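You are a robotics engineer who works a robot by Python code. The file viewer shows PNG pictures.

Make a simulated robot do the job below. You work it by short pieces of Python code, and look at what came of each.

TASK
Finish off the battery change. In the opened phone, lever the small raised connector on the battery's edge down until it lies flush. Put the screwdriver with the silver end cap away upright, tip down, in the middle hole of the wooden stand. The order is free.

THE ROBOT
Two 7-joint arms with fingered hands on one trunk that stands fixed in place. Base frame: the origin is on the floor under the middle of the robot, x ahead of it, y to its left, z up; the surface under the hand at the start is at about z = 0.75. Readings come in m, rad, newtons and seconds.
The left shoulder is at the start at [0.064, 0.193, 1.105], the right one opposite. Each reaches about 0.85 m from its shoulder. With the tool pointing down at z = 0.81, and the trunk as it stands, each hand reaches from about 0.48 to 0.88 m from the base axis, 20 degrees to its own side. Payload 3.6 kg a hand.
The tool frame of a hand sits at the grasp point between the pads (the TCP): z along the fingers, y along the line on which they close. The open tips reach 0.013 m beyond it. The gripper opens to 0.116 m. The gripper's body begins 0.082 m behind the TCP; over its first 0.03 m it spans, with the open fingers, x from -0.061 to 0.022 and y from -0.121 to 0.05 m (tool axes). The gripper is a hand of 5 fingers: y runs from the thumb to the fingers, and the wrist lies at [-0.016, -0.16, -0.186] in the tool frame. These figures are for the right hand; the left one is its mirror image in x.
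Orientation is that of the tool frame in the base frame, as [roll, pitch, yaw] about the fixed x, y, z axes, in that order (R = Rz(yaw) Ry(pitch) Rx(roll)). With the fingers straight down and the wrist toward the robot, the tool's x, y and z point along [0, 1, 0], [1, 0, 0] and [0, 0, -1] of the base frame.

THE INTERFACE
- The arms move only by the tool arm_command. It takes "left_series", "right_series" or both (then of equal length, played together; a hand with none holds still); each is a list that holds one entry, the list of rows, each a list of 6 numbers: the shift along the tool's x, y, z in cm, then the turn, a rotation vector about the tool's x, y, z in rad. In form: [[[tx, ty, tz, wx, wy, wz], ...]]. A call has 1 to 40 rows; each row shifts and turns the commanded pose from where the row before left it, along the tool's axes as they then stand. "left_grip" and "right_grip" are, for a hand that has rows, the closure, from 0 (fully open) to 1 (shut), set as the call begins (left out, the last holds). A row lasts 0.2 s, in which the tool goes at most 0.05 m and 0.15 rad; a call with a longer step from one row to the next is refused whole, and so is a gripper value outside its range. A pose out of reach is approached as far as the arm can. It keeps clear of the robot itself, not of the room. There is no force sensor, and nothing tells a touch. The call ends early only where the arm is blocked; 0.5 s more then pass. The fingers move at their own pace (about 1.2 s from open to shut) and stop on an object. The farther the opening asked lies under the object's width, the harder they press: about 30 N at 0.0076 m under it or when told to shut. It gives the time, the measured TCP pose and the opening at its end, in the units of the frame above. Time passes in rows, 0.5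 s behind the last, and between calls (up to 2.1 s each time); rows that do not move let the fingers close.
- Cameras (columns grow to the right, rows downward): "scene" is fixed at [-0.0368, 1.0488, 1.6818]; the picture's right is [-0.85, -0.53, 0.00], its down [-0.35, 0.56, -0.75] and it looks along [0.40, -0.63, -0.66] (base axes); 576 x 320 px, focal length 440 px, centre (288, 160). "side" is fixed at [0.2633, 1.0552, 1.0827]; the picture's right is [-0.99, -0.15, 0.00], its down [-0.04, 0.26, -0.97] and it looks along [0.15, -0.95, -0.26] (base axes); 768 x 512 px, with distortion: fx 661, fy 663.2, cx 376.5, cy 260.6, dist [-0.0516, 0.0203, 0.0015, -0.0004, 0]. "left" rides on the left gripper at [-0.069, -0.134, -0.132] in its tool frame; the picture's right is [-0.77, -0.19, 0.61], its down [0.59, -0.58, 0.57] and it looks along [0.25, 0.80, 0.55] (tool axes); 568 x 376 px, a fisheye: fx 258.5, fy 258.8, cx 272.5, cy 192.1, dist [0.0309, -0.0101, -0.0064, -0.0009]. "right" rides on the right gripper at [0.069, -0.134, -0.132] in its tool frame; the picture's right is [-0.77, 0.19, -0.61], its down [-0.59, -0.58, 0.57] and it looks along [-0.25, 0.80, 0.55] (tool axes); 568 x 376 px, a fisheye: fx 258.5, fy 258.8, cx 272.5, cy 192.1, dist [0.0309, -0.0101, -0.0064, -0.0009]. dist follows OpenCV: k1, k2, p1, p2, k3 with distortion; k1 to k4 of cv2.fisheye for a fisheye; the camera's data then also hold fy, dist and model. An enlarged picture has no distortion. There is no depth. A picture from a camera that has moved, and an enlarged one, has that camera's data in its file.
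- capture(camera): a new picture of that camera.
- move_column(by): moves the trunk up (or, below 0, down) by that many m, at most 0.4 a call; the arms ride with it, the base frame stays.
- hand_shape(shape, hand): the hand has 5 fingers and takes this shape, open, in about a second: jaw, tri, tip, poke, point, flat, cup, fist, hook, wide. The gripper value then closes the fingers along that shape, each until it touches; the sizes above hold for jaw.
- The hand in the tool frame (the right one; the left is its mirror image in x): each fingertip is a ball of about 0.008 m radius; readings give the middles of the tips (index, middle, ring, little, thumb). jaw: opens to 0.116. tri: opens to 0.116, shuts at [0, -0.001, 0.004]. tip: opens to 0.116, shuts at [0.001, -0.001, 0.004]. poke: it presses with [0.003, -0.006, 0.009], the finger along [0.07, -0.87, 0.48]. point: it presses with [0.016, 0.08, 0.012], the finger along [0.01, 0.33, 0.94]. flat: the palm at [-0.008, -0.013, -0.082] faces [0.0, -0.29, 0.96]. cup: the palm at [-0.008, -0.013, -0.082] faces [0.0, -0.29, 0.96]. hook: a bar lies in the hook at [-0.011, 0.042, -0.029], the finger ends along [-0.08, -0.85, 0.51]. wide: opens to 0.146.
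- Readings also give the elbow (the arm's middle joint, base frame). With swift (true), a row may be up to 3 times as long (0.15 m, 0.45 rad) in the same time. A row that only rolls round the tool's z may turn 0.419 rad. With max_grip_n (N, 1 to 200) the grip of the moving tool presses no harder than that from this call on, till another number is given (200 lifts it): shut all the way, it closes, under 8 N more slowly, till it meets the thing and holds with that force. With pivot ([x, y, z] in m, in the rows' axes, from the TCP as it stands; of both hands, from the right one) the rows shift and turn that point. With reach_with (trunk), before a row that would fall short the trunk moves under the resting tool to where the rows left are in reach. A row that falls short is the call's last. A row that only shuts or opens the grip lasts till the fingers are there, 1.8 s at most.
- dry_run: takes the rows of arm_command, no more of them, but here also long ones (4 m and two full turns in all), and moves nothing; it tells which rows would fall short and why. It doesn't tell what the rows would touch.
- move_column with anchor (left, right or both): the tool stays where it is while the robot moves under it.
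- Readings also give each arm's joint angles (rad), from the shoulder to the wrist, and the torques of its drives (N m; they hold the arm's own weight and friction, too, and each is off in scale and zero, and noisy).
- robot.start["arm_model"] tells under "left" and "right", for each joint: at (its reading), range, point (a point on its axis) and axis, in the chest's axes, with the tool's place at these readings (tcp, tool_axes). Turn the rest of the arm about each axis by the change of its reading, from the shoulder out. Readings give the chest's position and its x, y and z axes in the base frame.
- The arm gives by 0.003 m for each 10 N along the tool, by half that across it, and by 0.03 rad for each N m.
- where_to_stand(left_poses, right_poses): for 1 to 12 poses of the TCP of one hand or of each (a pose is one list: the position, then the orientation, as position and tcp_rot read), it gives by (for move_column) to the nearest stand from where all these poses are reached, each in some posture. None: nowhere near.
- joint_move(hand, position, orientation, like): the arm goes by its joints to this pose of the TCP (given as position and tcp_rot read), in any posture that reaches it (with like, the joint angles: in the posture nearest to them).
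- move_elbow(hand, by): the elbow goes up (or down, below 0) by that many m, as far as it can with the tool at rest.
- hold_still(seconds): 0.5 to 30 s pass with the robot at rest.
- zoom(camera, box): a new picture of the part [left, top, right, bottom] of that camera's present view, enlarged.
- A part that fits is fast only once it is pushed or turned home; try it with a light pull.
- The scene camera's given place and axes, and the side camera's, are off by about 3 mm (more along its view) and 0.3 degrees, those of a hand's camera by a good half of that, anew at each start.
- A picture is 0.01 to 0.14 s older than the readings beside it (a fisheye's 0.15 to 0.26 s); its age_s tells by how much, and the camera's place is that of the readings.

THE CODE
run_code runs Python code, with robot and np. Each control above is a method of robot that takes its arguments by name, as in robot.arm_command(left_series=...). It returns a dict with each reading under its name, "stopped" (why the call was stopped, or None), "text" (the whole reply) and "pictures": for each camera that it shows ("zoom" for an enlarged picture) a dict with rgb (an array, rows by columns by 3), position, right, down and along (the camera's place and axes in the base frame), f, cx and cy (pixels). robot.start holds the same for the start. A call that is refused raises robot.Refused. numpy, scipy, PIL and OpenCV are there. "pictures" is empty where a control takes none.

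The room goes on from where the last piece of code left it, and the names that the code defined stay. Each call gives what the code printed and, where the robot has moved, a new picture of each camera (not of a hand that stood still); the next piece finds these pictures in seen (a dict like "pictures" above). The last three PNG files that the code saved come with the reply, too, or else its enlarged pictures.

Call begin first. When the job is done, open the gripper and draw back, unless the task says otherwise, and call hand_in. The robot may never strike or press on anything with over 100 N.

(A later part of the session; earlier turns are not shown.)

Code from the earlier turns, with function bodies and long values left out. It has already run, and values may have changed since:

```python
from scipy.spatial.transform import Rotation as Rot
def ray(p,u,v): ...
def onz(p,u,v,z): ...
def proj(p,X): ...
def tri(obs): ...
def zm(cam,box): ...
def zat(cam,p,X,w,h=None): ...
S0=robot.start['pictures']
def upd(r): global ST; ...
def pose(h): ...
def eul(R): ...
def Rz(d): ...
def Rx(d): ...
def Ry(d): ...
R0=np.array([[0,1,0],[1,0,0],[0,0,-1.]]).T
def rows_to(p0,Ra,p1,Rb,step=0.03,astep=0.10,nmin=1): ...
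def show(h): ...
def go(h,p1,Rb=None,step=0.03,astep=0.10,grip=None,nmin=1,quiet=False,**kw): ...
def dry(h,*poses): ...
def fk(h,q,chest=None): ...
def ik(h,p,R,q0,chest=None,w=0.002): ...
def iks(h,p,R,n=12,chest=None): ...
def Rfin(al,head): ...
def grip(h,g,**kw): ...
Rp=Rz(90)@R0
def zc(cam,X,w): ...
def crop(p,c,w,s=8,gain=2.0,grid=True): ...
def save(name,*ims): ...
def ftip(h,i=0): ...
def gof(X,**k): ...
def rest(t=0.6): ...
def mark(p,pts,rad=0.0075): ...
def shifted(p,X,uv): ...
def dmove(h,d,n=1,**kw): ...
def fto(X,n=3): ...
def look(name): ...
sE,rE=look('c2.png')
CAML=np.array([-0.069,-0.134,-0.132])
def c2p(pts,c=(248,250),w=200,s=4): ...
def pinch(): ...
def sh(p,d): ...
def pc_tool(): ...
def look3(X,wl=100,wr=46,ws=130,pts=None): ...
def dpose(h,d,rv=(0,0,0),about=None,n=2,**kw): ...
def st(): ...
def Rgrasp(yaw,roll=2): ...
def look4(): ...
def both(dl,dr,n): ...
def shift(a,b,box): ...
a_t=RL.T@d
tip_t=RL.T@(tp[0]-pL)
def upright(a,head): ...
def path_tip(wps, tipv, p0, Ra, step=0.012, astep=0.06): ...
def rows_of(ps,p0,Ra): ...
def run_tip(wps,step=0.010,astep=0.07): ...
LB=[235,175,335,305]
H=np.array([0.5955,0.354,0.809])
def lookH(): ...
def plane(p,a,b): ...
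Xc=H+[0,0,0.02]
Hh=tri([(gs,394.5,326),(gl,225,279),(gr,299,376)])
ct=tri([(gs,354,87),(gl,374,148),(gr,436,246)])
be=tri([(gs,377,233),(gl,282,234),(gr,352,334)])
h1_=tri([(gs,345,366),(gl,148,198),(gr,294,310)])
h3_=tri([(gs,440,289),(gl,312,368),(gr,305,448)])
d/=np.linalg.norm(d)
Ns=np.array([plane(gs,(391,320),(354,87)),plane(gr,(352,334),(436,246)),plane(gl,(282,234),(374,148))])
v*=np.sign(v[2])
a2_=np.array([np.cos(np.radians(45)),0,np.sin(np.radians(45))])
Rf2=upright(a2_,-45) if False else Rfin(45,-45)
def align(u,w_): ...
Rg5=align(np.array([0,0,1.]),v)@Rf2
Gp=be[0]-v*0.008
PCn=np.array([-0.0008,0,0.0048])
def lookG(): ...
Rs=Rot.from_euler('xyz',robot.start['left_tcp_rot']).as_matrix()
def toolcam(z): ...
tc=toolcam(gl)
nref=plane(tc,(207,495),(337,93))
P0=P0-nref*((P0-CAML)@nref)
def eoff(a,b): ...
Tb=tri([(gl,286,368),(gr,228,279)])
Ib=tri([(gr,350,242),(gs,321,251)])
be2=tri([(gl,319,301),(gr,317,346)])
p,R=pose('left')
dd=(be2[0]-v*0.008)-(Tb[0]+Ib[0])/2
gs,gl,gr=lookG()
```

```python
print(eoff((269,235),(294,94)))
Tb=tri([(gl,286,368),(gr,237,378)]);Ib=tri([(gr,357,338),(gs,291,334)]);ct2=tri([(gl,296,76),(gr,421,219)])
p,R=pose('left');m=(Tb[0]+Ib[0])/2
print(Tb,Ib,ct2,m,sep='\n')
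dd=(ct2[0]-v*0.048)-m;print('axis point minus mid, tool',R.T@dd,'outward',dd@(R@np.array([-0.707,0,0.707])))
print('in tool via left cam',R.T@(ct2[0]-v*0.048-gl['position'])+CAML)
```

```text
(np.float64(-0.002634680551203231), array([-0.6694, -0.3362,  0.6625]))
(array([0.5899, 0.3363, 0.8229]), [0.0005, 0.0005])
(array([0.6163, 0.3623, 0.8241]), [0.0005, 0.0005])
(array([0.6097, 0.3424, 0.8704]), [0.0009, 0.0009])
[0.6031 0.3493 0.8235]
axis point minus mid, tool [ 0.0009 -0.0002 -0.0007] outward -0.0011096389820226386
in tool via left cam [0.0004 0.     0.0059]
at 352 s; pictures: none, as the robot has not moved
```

```python
p,R=pose('left')
dmove('left',-0.0005*(R@np.array([-0.707,0,0.707])),1)
grip('left',0.88);st()
grip('left',1.0,max_grip_n=10);st();rest(1.0);st()
za=zm('left',LB);rest(2.0);st()
gs,gl,gr=lookG();print(shift(za,gl,(245,50,350,135)))
```

```text
I [0.613  0.3635 0.8246] T [0.5925 0.342  0.8263] tool [-0.0001, 0.0165, 0.0048] [-0.0019, -0.0132, 0.0037] w 0.0133 tq5,6 [-1.22, 0.75]
I [0.6095 0.3588 0.8246] T [0.593  0.3441 0.8258] tool [-0.0012, 0.0112, 0.0047] [-0.001, -0.0108, 0.003] w 0.0056 tq5,6 [-1.28, 0.78]
I [0.6095 0.3588 0.8247] T [0.5943 0.3428 0.8264] tool [-0.0012, 0.0112, 0.0047] [-0.0028, -0.0108, 0.0035] w 0.0044 tq5,6 [-1.18, 0.73]
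I [0.6095 0.3588 0.8247] T [0.5943 0.3428 0.8264] tool [-0.0012, 0.0112, 0.0047] [-0.0028, -0.0108, 0.0035] w 0.0044 tq5,6 [-1.27, 0.76]
[0.01 0.02]
at 360 s; pictures: scene, left, side, c1.png, c2.png
```

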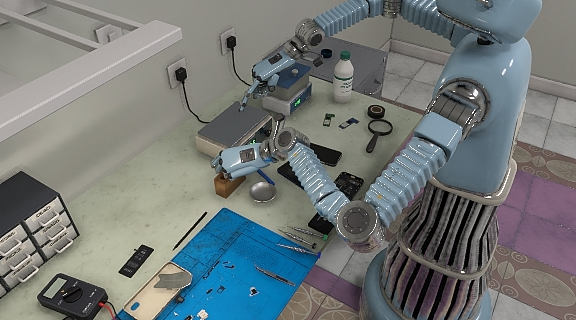

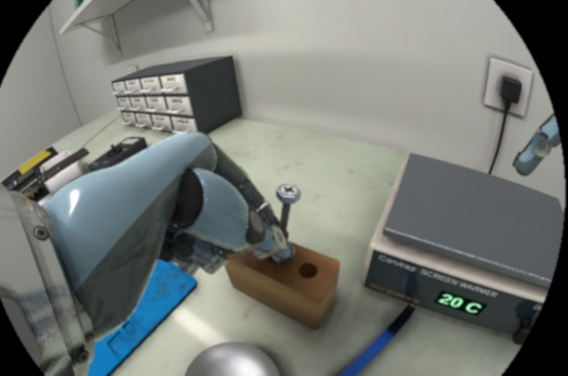

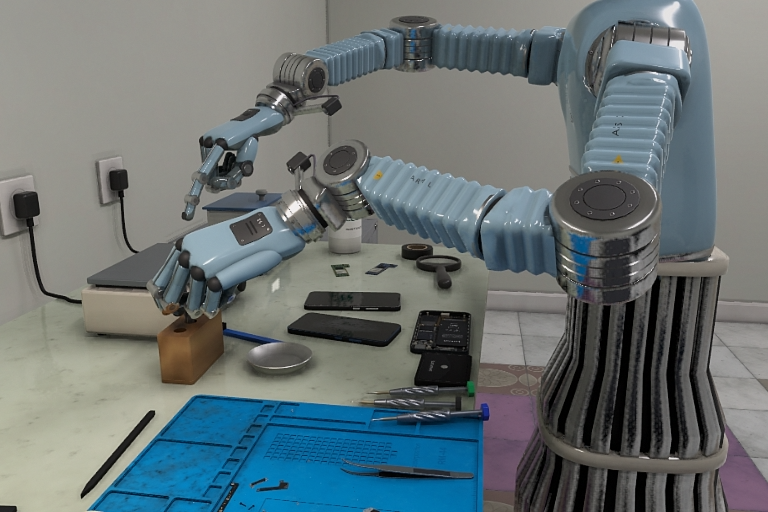

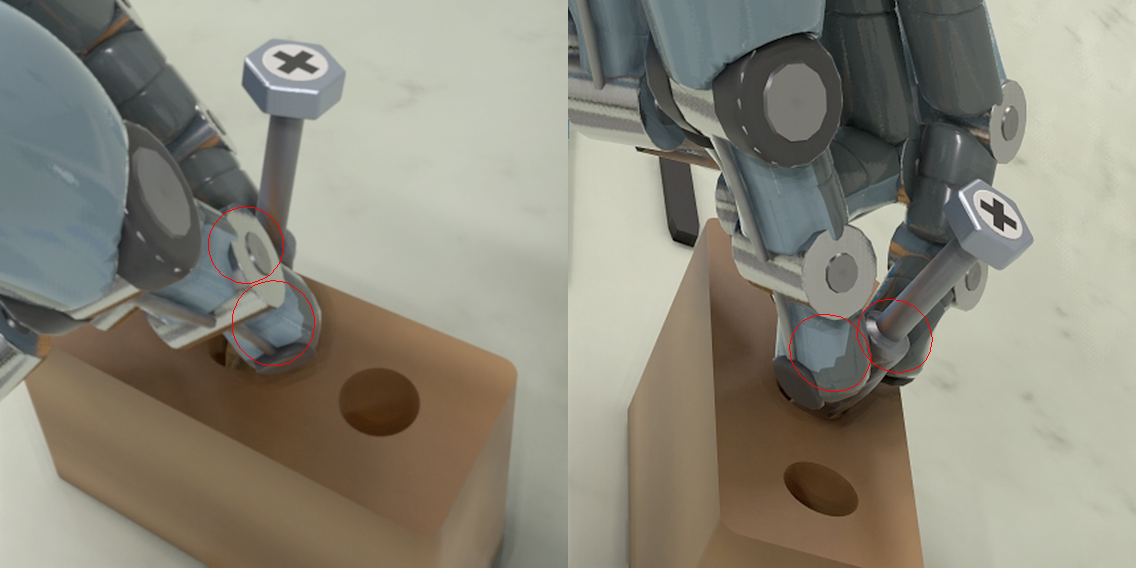

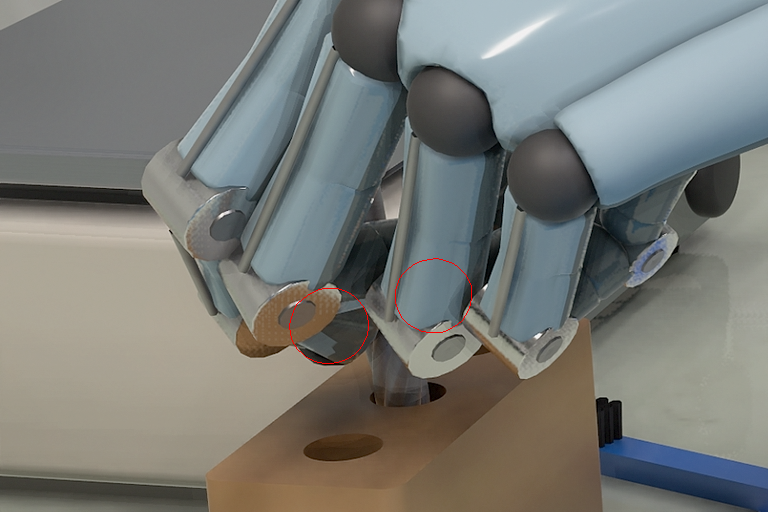

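```python
ct3=tri([(gl,295,63),(gr,429,214)]);be3=tri([(gl,269,243),(gr,319,330)]);hh3=tri([(gl,379.5,402),(gr,253,489)]);print(ct3,be3,hh3)
vv=ct3[0]-be3[0];vv/=np.linalg.norm(vv);print(vv)
I,T=pinch();m=(I+T)/2
dmove('left',v*0.003+np.array([-0.001,0.001,0]),3)
I,T=pinch();m=(I+T)/2;piv=m-v*(m[2]-0.8085)/v[2]
w=np.cross(v,[0,0,1.]);w=w/np.linalg.norm(w)*np.arccos(v[2])
dpose('left',[0,0,0],w,about=piv,n=10);rest(0.8);st()
gs,gl,gr=lookG()
```

```text
(array([0.6115, 0.3446, 0.8713]), [0.0015, 0.0015]) (array([0.605 , 0.3499, 0.8324]), [0.0009, 0.0009]) (array([0.5993, 0.3245, 0.8072]), [0.0011, 0.0011])
[ 0.1635 -0.1314  0.9778]
I [0.6029 0.3608 0.8291] T [0.5882 0.3466 0.8292] tool [-0.0013, 0.0094, 0.0044] [-0.0012, -0.0111, 0.0041] w 0.0051 tq5,6 [-1.01, 0.92]
at 364 s; pictures: scene, left, side, c1.png, c2.png
```

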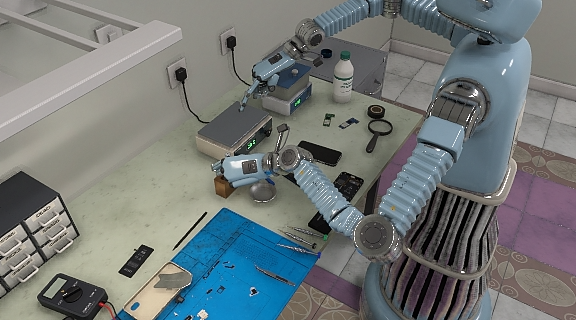

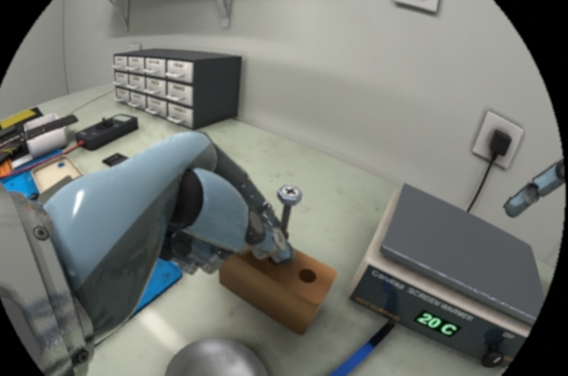

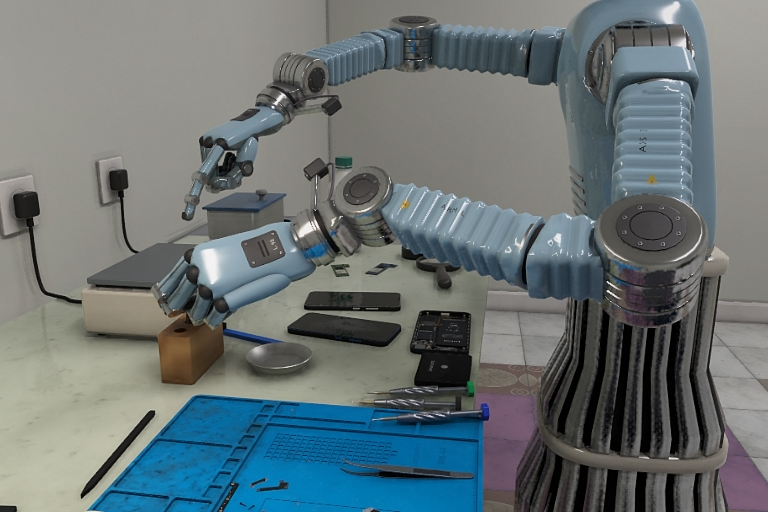

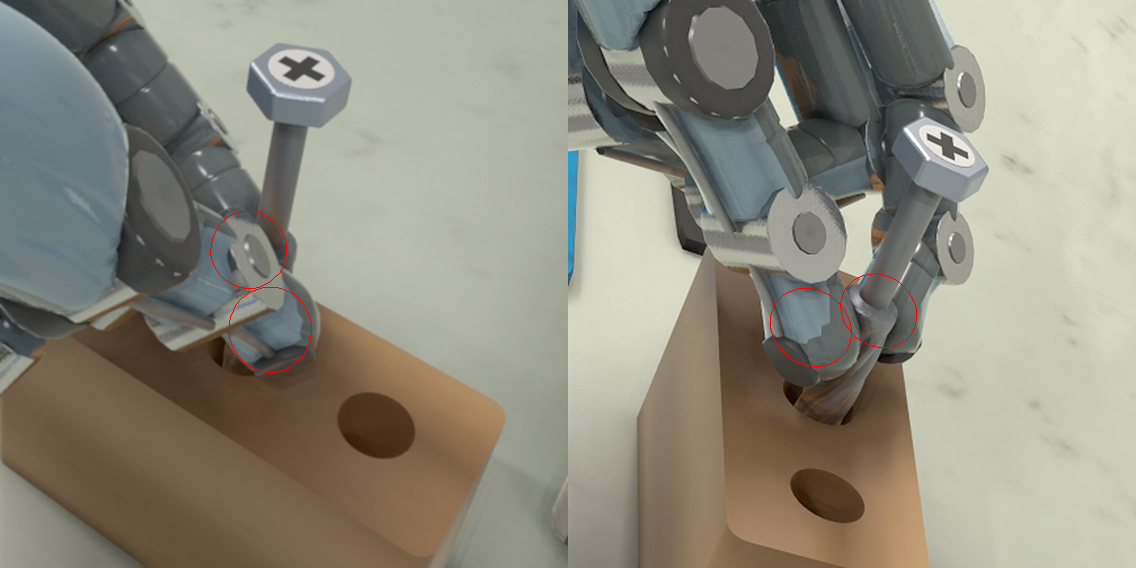

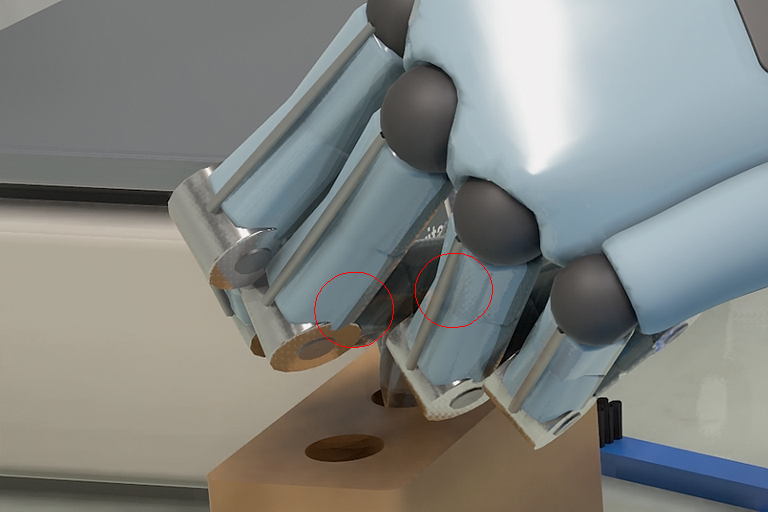

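```python
ct3=tri([(gl,300,68),(gr,379,145)]);be3=tri([(gl,273,243),(gr,304,300)]);hh3=tri([(gl,376,425.5),(gr,259,495)]);print(ct3,be3,hh3,sep='\n')
vv=ct3[0]-be3[0];print(np.linalg.norm(vv));vv/=np.linalg.norm(vv);print(vv,np.degrees(np.arccos(vv[2])))
Ns=np.array([plane(gr,(304,300),(379,145)),plane(gl,(273,243),(300,68))]);v2=np.cross(*Ns);v2/=np.linalg.norm(v2)*np.sign(v2[2]);print(v2)
Hm=hh3[0]+[0,0.030,0]
print('rim',ct3[0]-v2*(ct3[0][2]-Hm[2])/v2[2]-Hm,'tip',ct3[0]-v2*0.119-Hm)
save('c1.png',crop(gr,(270,380),140,5,1.6),crop(gl,(260,300),180,4,1.6))
```

```text
(array([0.5991, 0.3552, 0.8757]), [0.0013, 0.0013])
(array([0.5991, 0.3542, 0.8364]), [0.001, 0.001])
(array([0.599 , 0.3255, 0.8064]), [0.0009, 0.0009])
0.039262964150610286
[0.0001 0.0275 0.9996] 1.5779290607001961
[0.0019 0.0307 0.9995]
rim [ 0.0001 -0.0024  0.    ] tip [-0.     -0.0039 -0.0496]
at 364 s; pictures: c1.png
```

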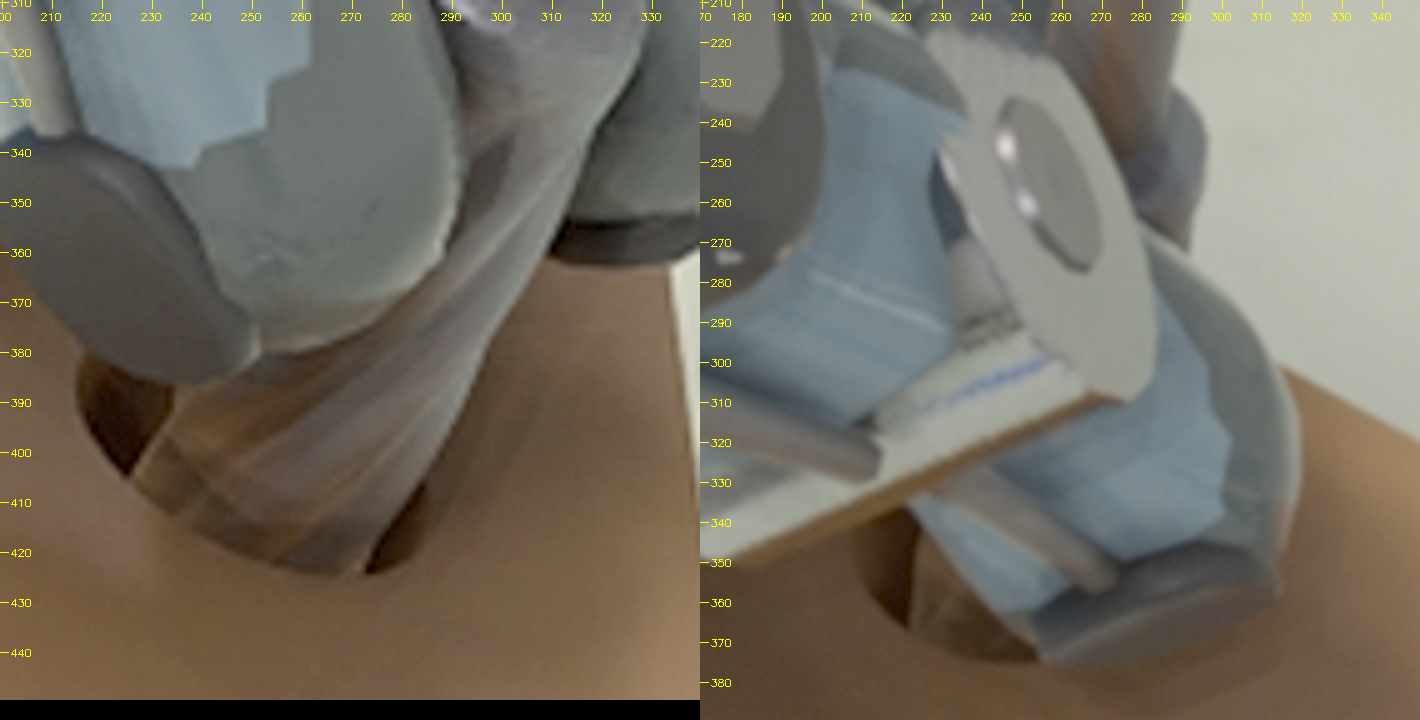

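```python
I,T=pinch();m=(I+T)/2;piv=m-np.array([0,0,m[2]-0.8085])
dpose('left',[0,0.001,0],[np.radians(2.8),0,0],about=piv,n=4);rest(0.5)
za=zm('left',LB)
dmove('left',[0,0,-0.002],2);rest(0.8);st()
gs,gl,gr=lookG();print(shift(za,gl,(245,40,355,135)))
```

```text
I [0.6038 0.363  0.8264] T [0.5891 0.3488 0.8257] tool [-0.0013, 0.0094, 0.0044] [-0.0012, -0.0111, 0.0041] w 0.0051 tq5,6 [-1.13, 0.9]
[0.03 0.01]
at 367 s; pictures: scene, side, c1.png, c2.png
```

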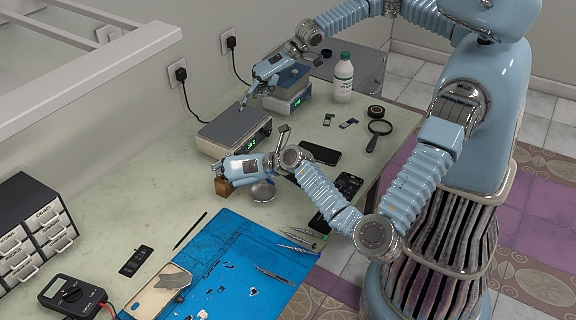

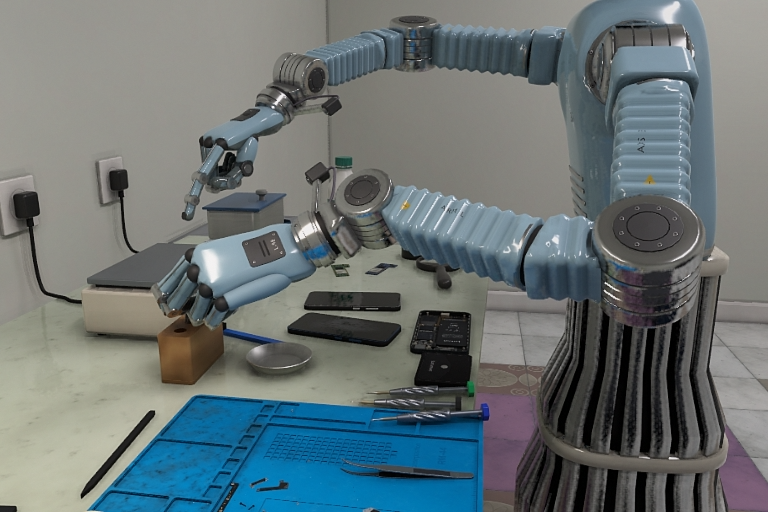

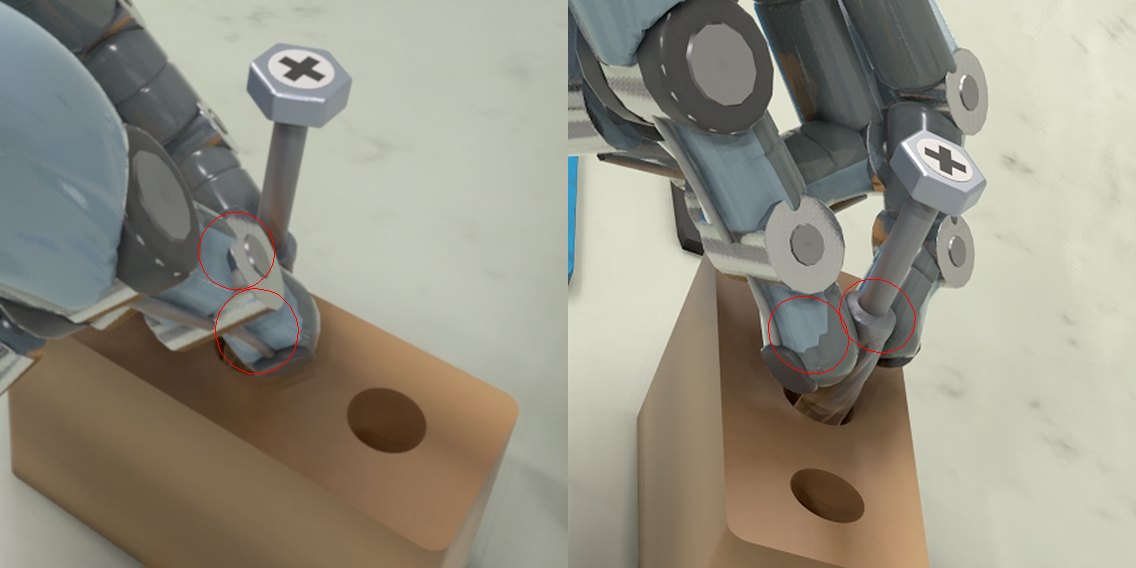

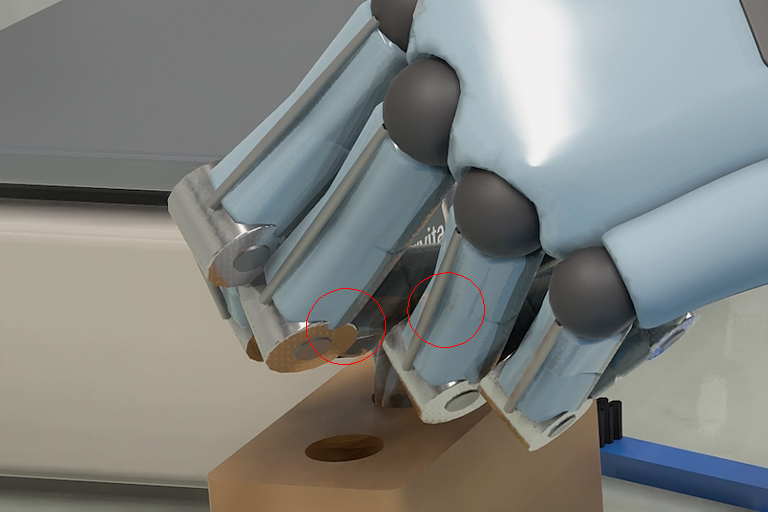

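```python
ct3=tri([(gl,300,68),(gr,377,160)]);be3=tri([(gl,273,243),(gr,303,310)]);hh3=tri([(gl,386.5,420),(gr,259,495)])
Ns=np.array([plane(gr,(303,310),(377,160)),plane(gl,(273,243),(300,68))]);v2=np.cross(*Ns);v2/=np.linalg.norm(v2)*np.sign(v2[2]);print(v2)
Hm=hh3[0]+[0,0.030,0];tipo=ct3[0]-v2*0.119-Hm
print('rim',ct3[0]-v2*(ct3[0][2]-Hm[2])/v2[2]-Hm,'tip',tipo)
if np.hypot(*tipo[:2])<0.0025:
    grip('left',0.86);rest(1.0);st()
    grip('left',0.80);rest(0.6)
    gs,gl,gr=lookG()
```

```text
[-0.0086 -0.0174  0.9998]
rim [ 0.0009 -0.0008  0.    ] tip [ 0.0014  0.0001 -0.0524]
I [0.6084 0.3678 0.8261] T [0.5849 0.345  0.8251] tool [-0.0008, 0.016, 0.0047] [-0.0007, -0.0168, 0.0044] w 0.0152 tq5,6 [-0.97, 0.86]
at 371 s; pictures: scene, left, side, c1.png, c2.png
```

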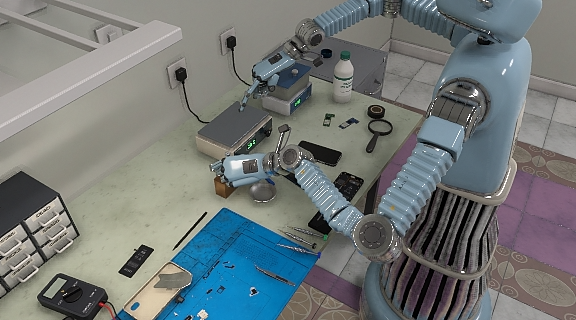

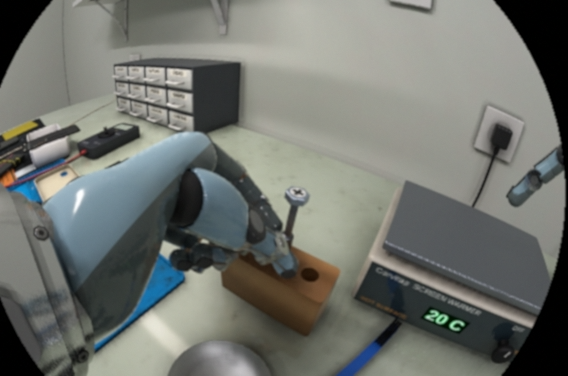

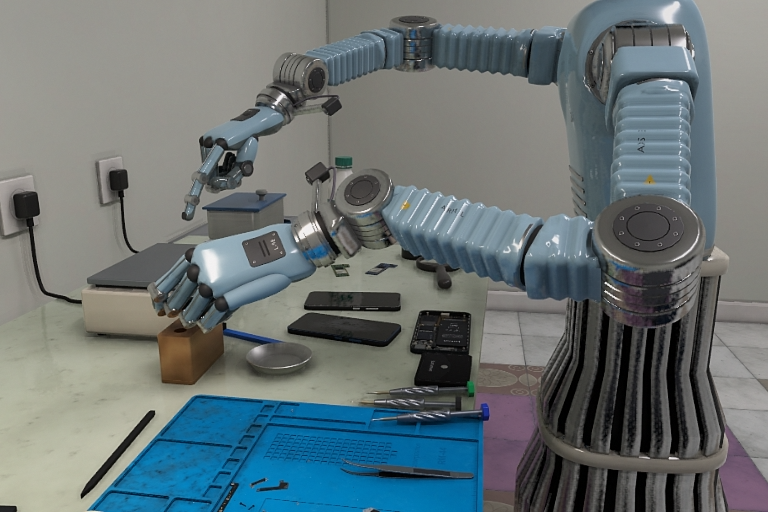

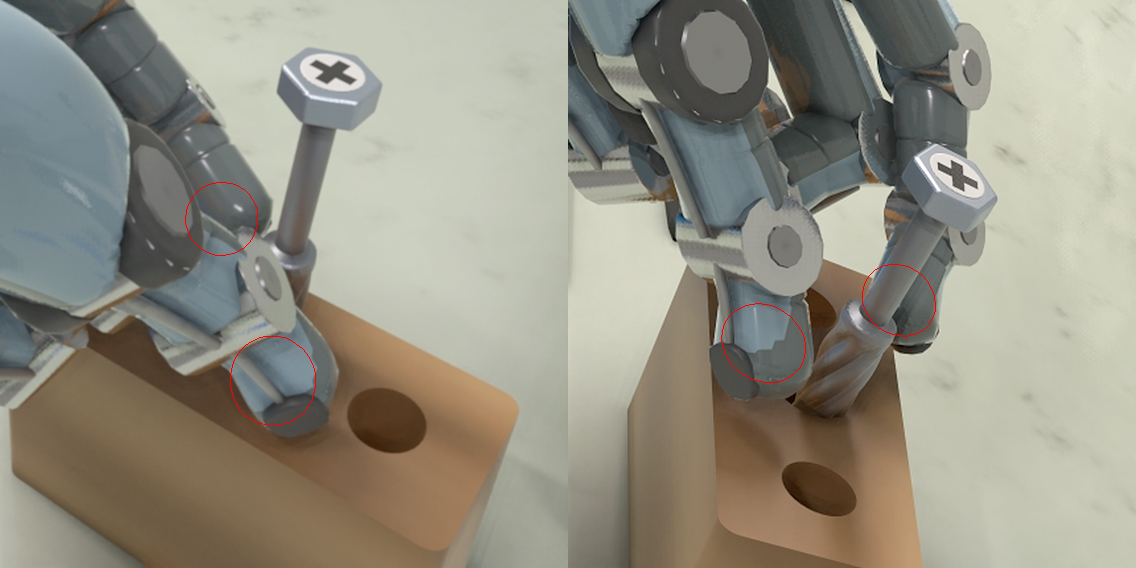

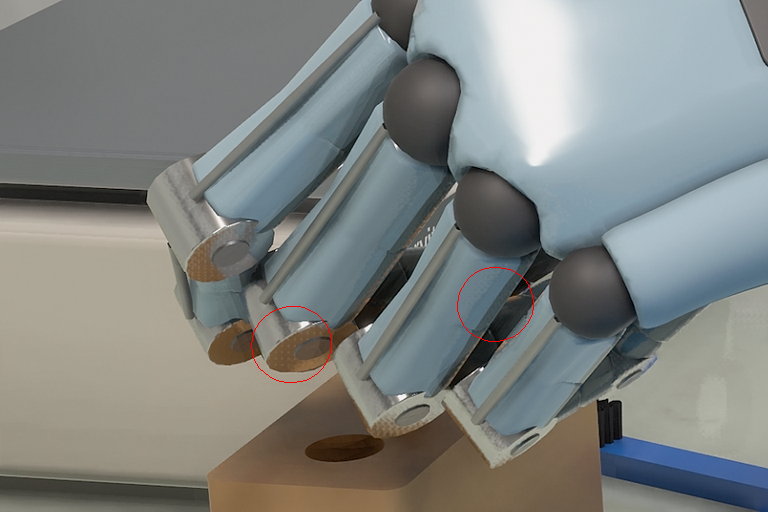

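```python
p,R=pose('left')
dmove('left',-R[:,2]*0.04,6)
dmove('left',-R[:,2]*0.07+np.array([-0.01,0.02,0.04]),5);rest(1.0);show('left')
zs=zc('side',Xc,170);rest(15)
gs=zc('side',Xc,170);gr=zc('right',Xc,90);gl=zc('left',Xc,100)
print('drift of cap in 15 s',np.abs(zs['rgb'].astype(float)-gs['rgb'])[60:330,330:430].mean())
save('c1.png',gl['rgb'],gr['rgb']);save('c2.png',gs['rgb'])
```

```text
left p [0.5278 0.4289 0.9504] x [-0.4947  0.5372 -0.6831] y [0.7103 0.7029 0.0384] z [ 0.5008 -0.4662 -0.7293] w 0.0237 
 q [-0.258, 1.319, 0.408, 2.161, 0.607, -0.859, 1.789] elbow [0.0373, 0.4979, 1.0428] 
 tq [4.51, 10.68, 7.75, 2.77, -0.97, 0.86, -0.09] stopped None
drift of cap in 15 s 0.7962469135802469
at 390 s; pictures: scene, left, side, c1.png, c2.png
```

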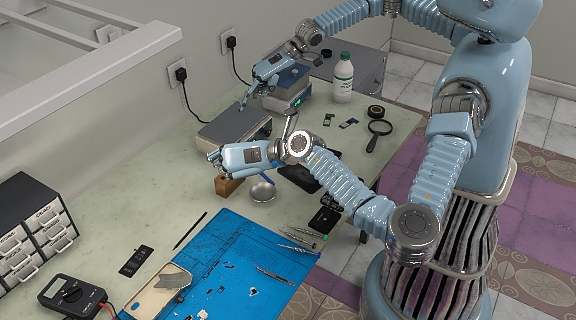

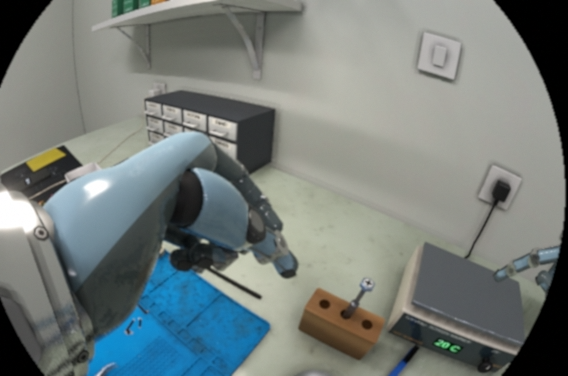

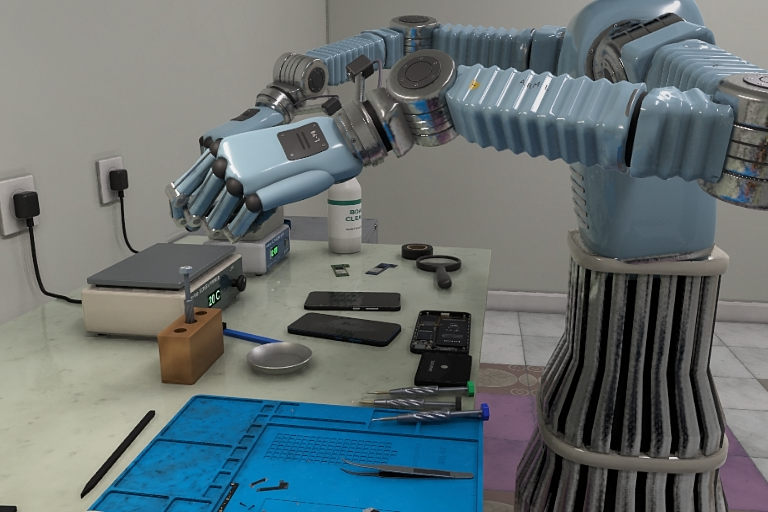

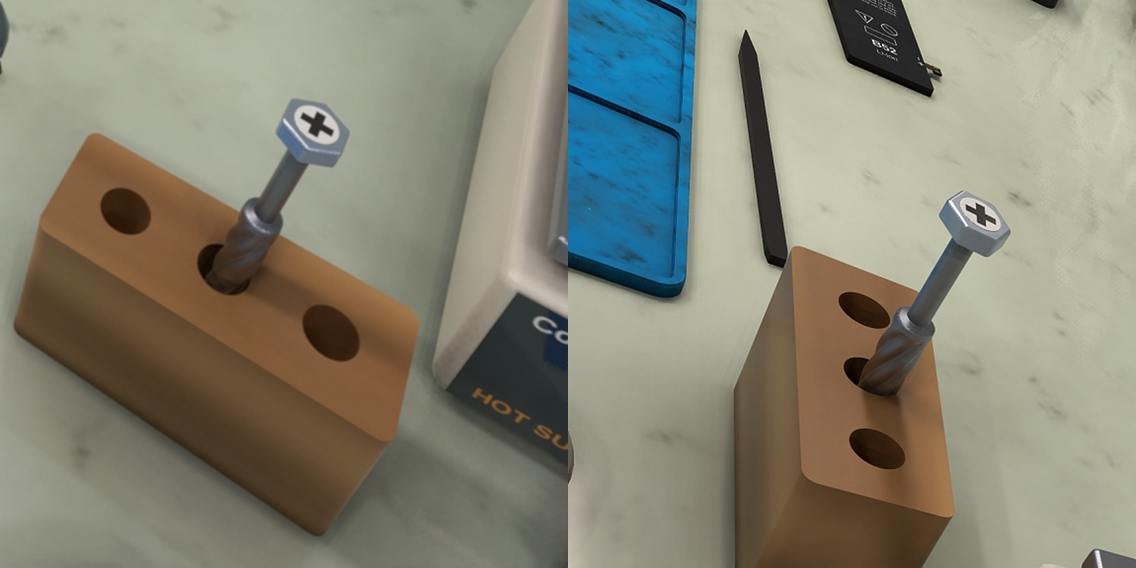

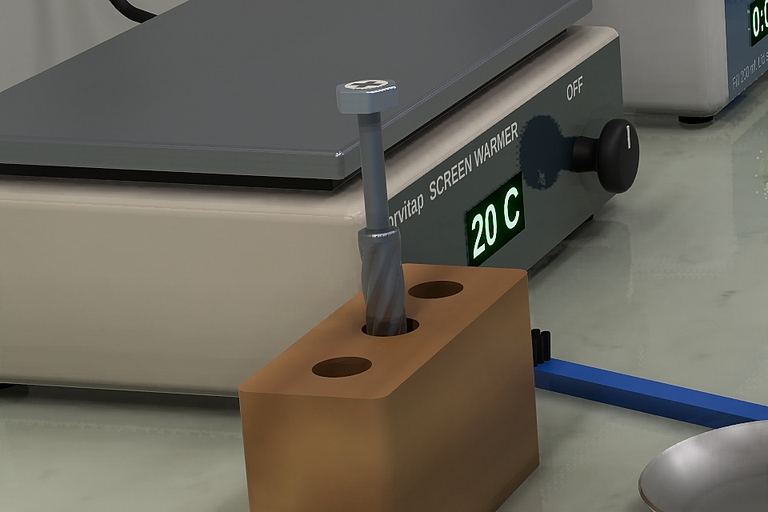

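```python
Hh=tri([(gs,390.5,326.5),(gl,225,269),(gr,302.5,376)]);ct=tri([(gs,367,84),(gl,316,124),(gr,413,214)]);be=tri([(gs,378,232),(gl,265,212),(gr,348,320)])
d=ct[0]-be[0];d/=np.linalg.norm(d);print(Hh,d,'lean',np.degrees(np.arccos(d[2])),'tip',ct[0]-d*0.119-Hh[0])
dmove('left',[-0.03,0.04,0.06],4)
go('right',[0.50,0.06,1.0],Rz(70)@R0,quiet=True)
go('right',[0.42,0.09,0.96],Rp,quiet=True)
upd(robot.hand_shape(shape='jaw',hand='left'));upd(robot.hand_shape(shape='jaw',hand='right'))
grip('left',0.0,max_grip_n=200);grip('right',0.0);rest(1.5);show('left');show('right')
sF=zm('side',[408,298,468,338]);rF=zc('right',[0.3125,0.178,0.757],30)
print('phone shift px',shift(sE,sF,(420,280,700,480)),'connector shift px',shift(sE,sF,(320,325,410,365)))
save('c1.png',crop(sF,proj(sF,[0.3115,0.178,0.756]),150,4,1.8,False),crop(rF,proj(rF,[0.3135,0.178,0.756]),150,4,1.6,False))
sd=robot.capture(camera='side')['pictures']['side']
save('c2.png',np.vstack([S0['side']['rgb'][200:],sd['rgb'][200:]]))
```

```text
(array([0.5973, 0.3539, 0.8085]), [0.0014, 0.0019, 0.0012]) [ 0.0268 -0.0647  0.9975] lean 4.016606294147599 tip [ 0.0011  0.0018 -0.0533]
left p [0.4982 0.4683 1.0082] x [-0.4952  0.5377 -0.6824] y [0.7103 0.7028 0.0384] z [ 0.5003 -0.4657 -0.73  ] w 0.1161 
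 q [-0.496, 1.337, 0.798, 2.131, 0.92, -0.845, 1.574] elbow [0.0019, 0.4962, 1.0683] 
 tq [3.07, 9.86, 8.1, 1.44, -0.87, 1.18, -0.11] stopped None
right p [0.4199 0.0911 0.9611] x [-1.      0.0006 -0.004 ] y [0.0006 1.     0.0036] z [ 0.004   0.0036 -1.    ] w 0.1157 
 q [1.714, 1.009, -1.361, 2.042, 1.929, -0.639, -0.3] elbow [0.3542, -0.3465, 1.1764] 
 tq [15.45, 3.44, 6.16, -1.24, 0.18, 1.47, -0.32] stopped None
phone shift px [-0.  0.] connector shift px [ 0.01 -0.02]
at 400 s; pictures: scene, right, left, side, c1.png, c2.png
```

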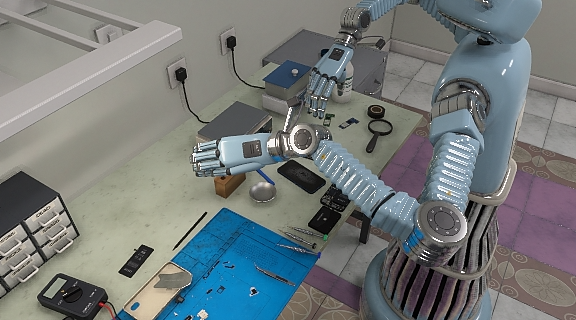

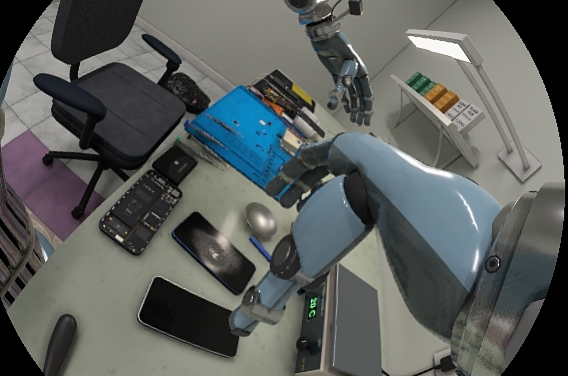

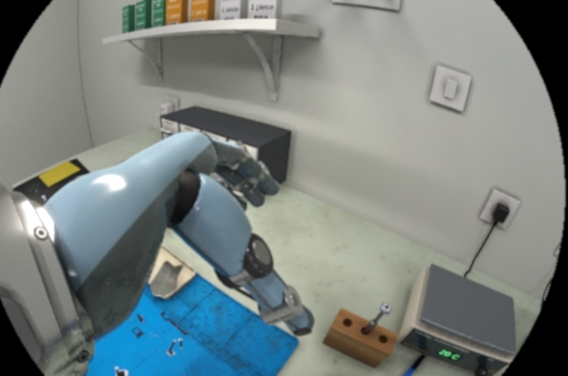

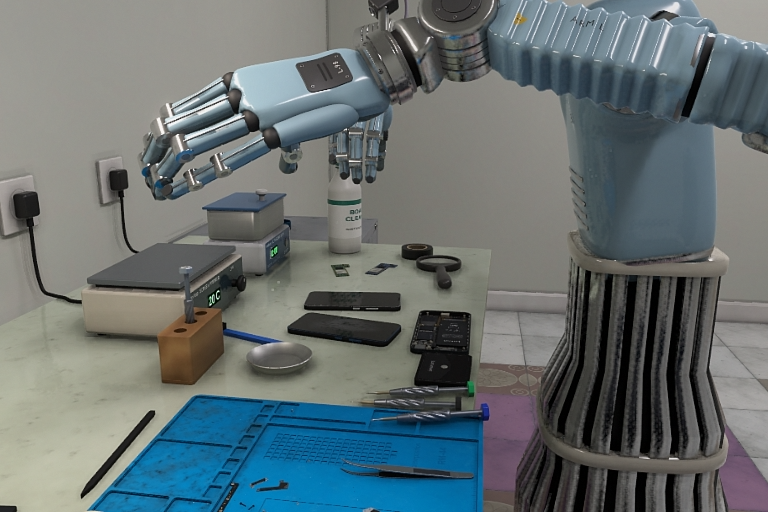

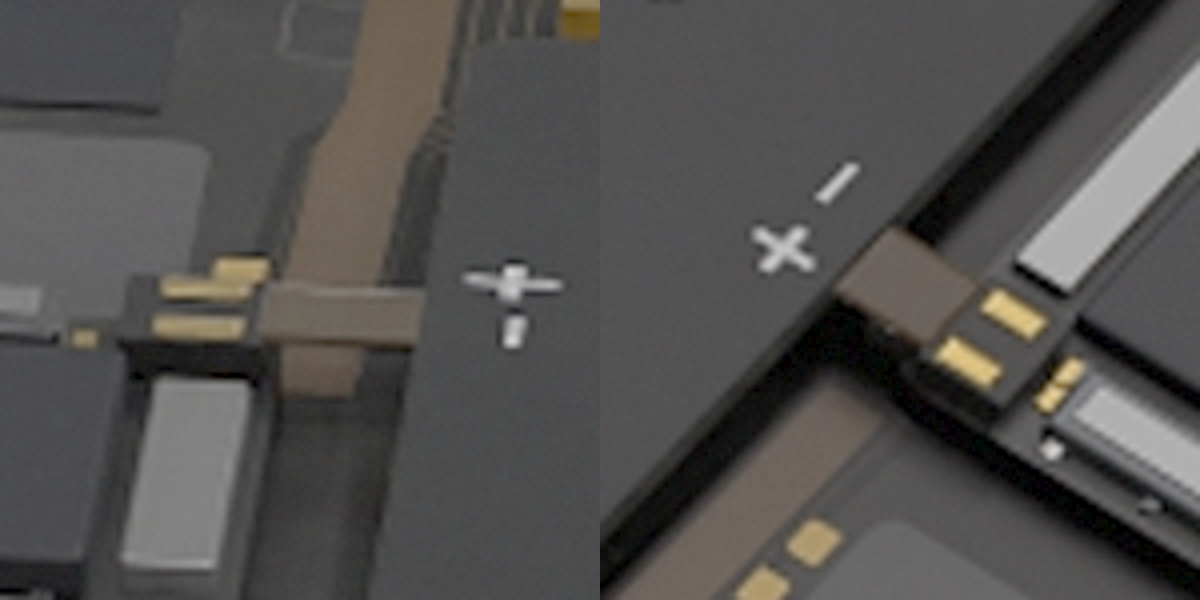

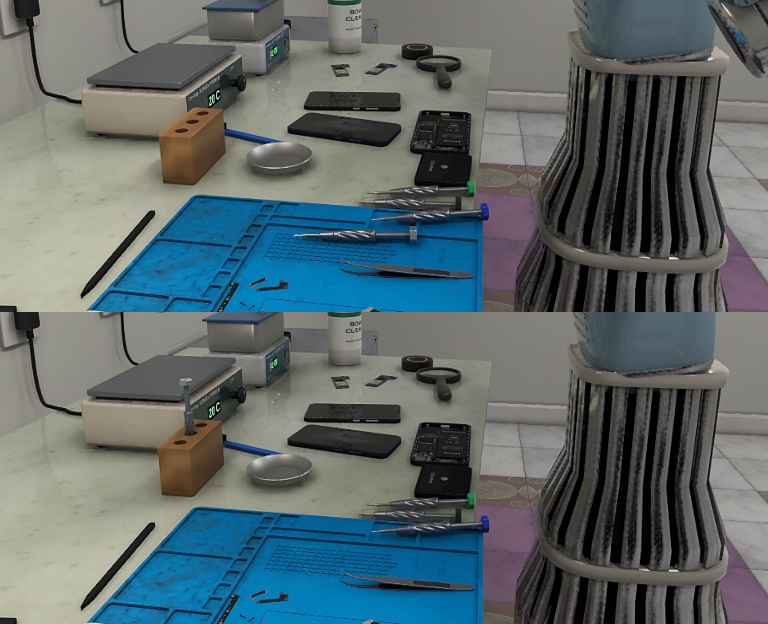

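Request:
hand_in()

```text
Handed in.
```

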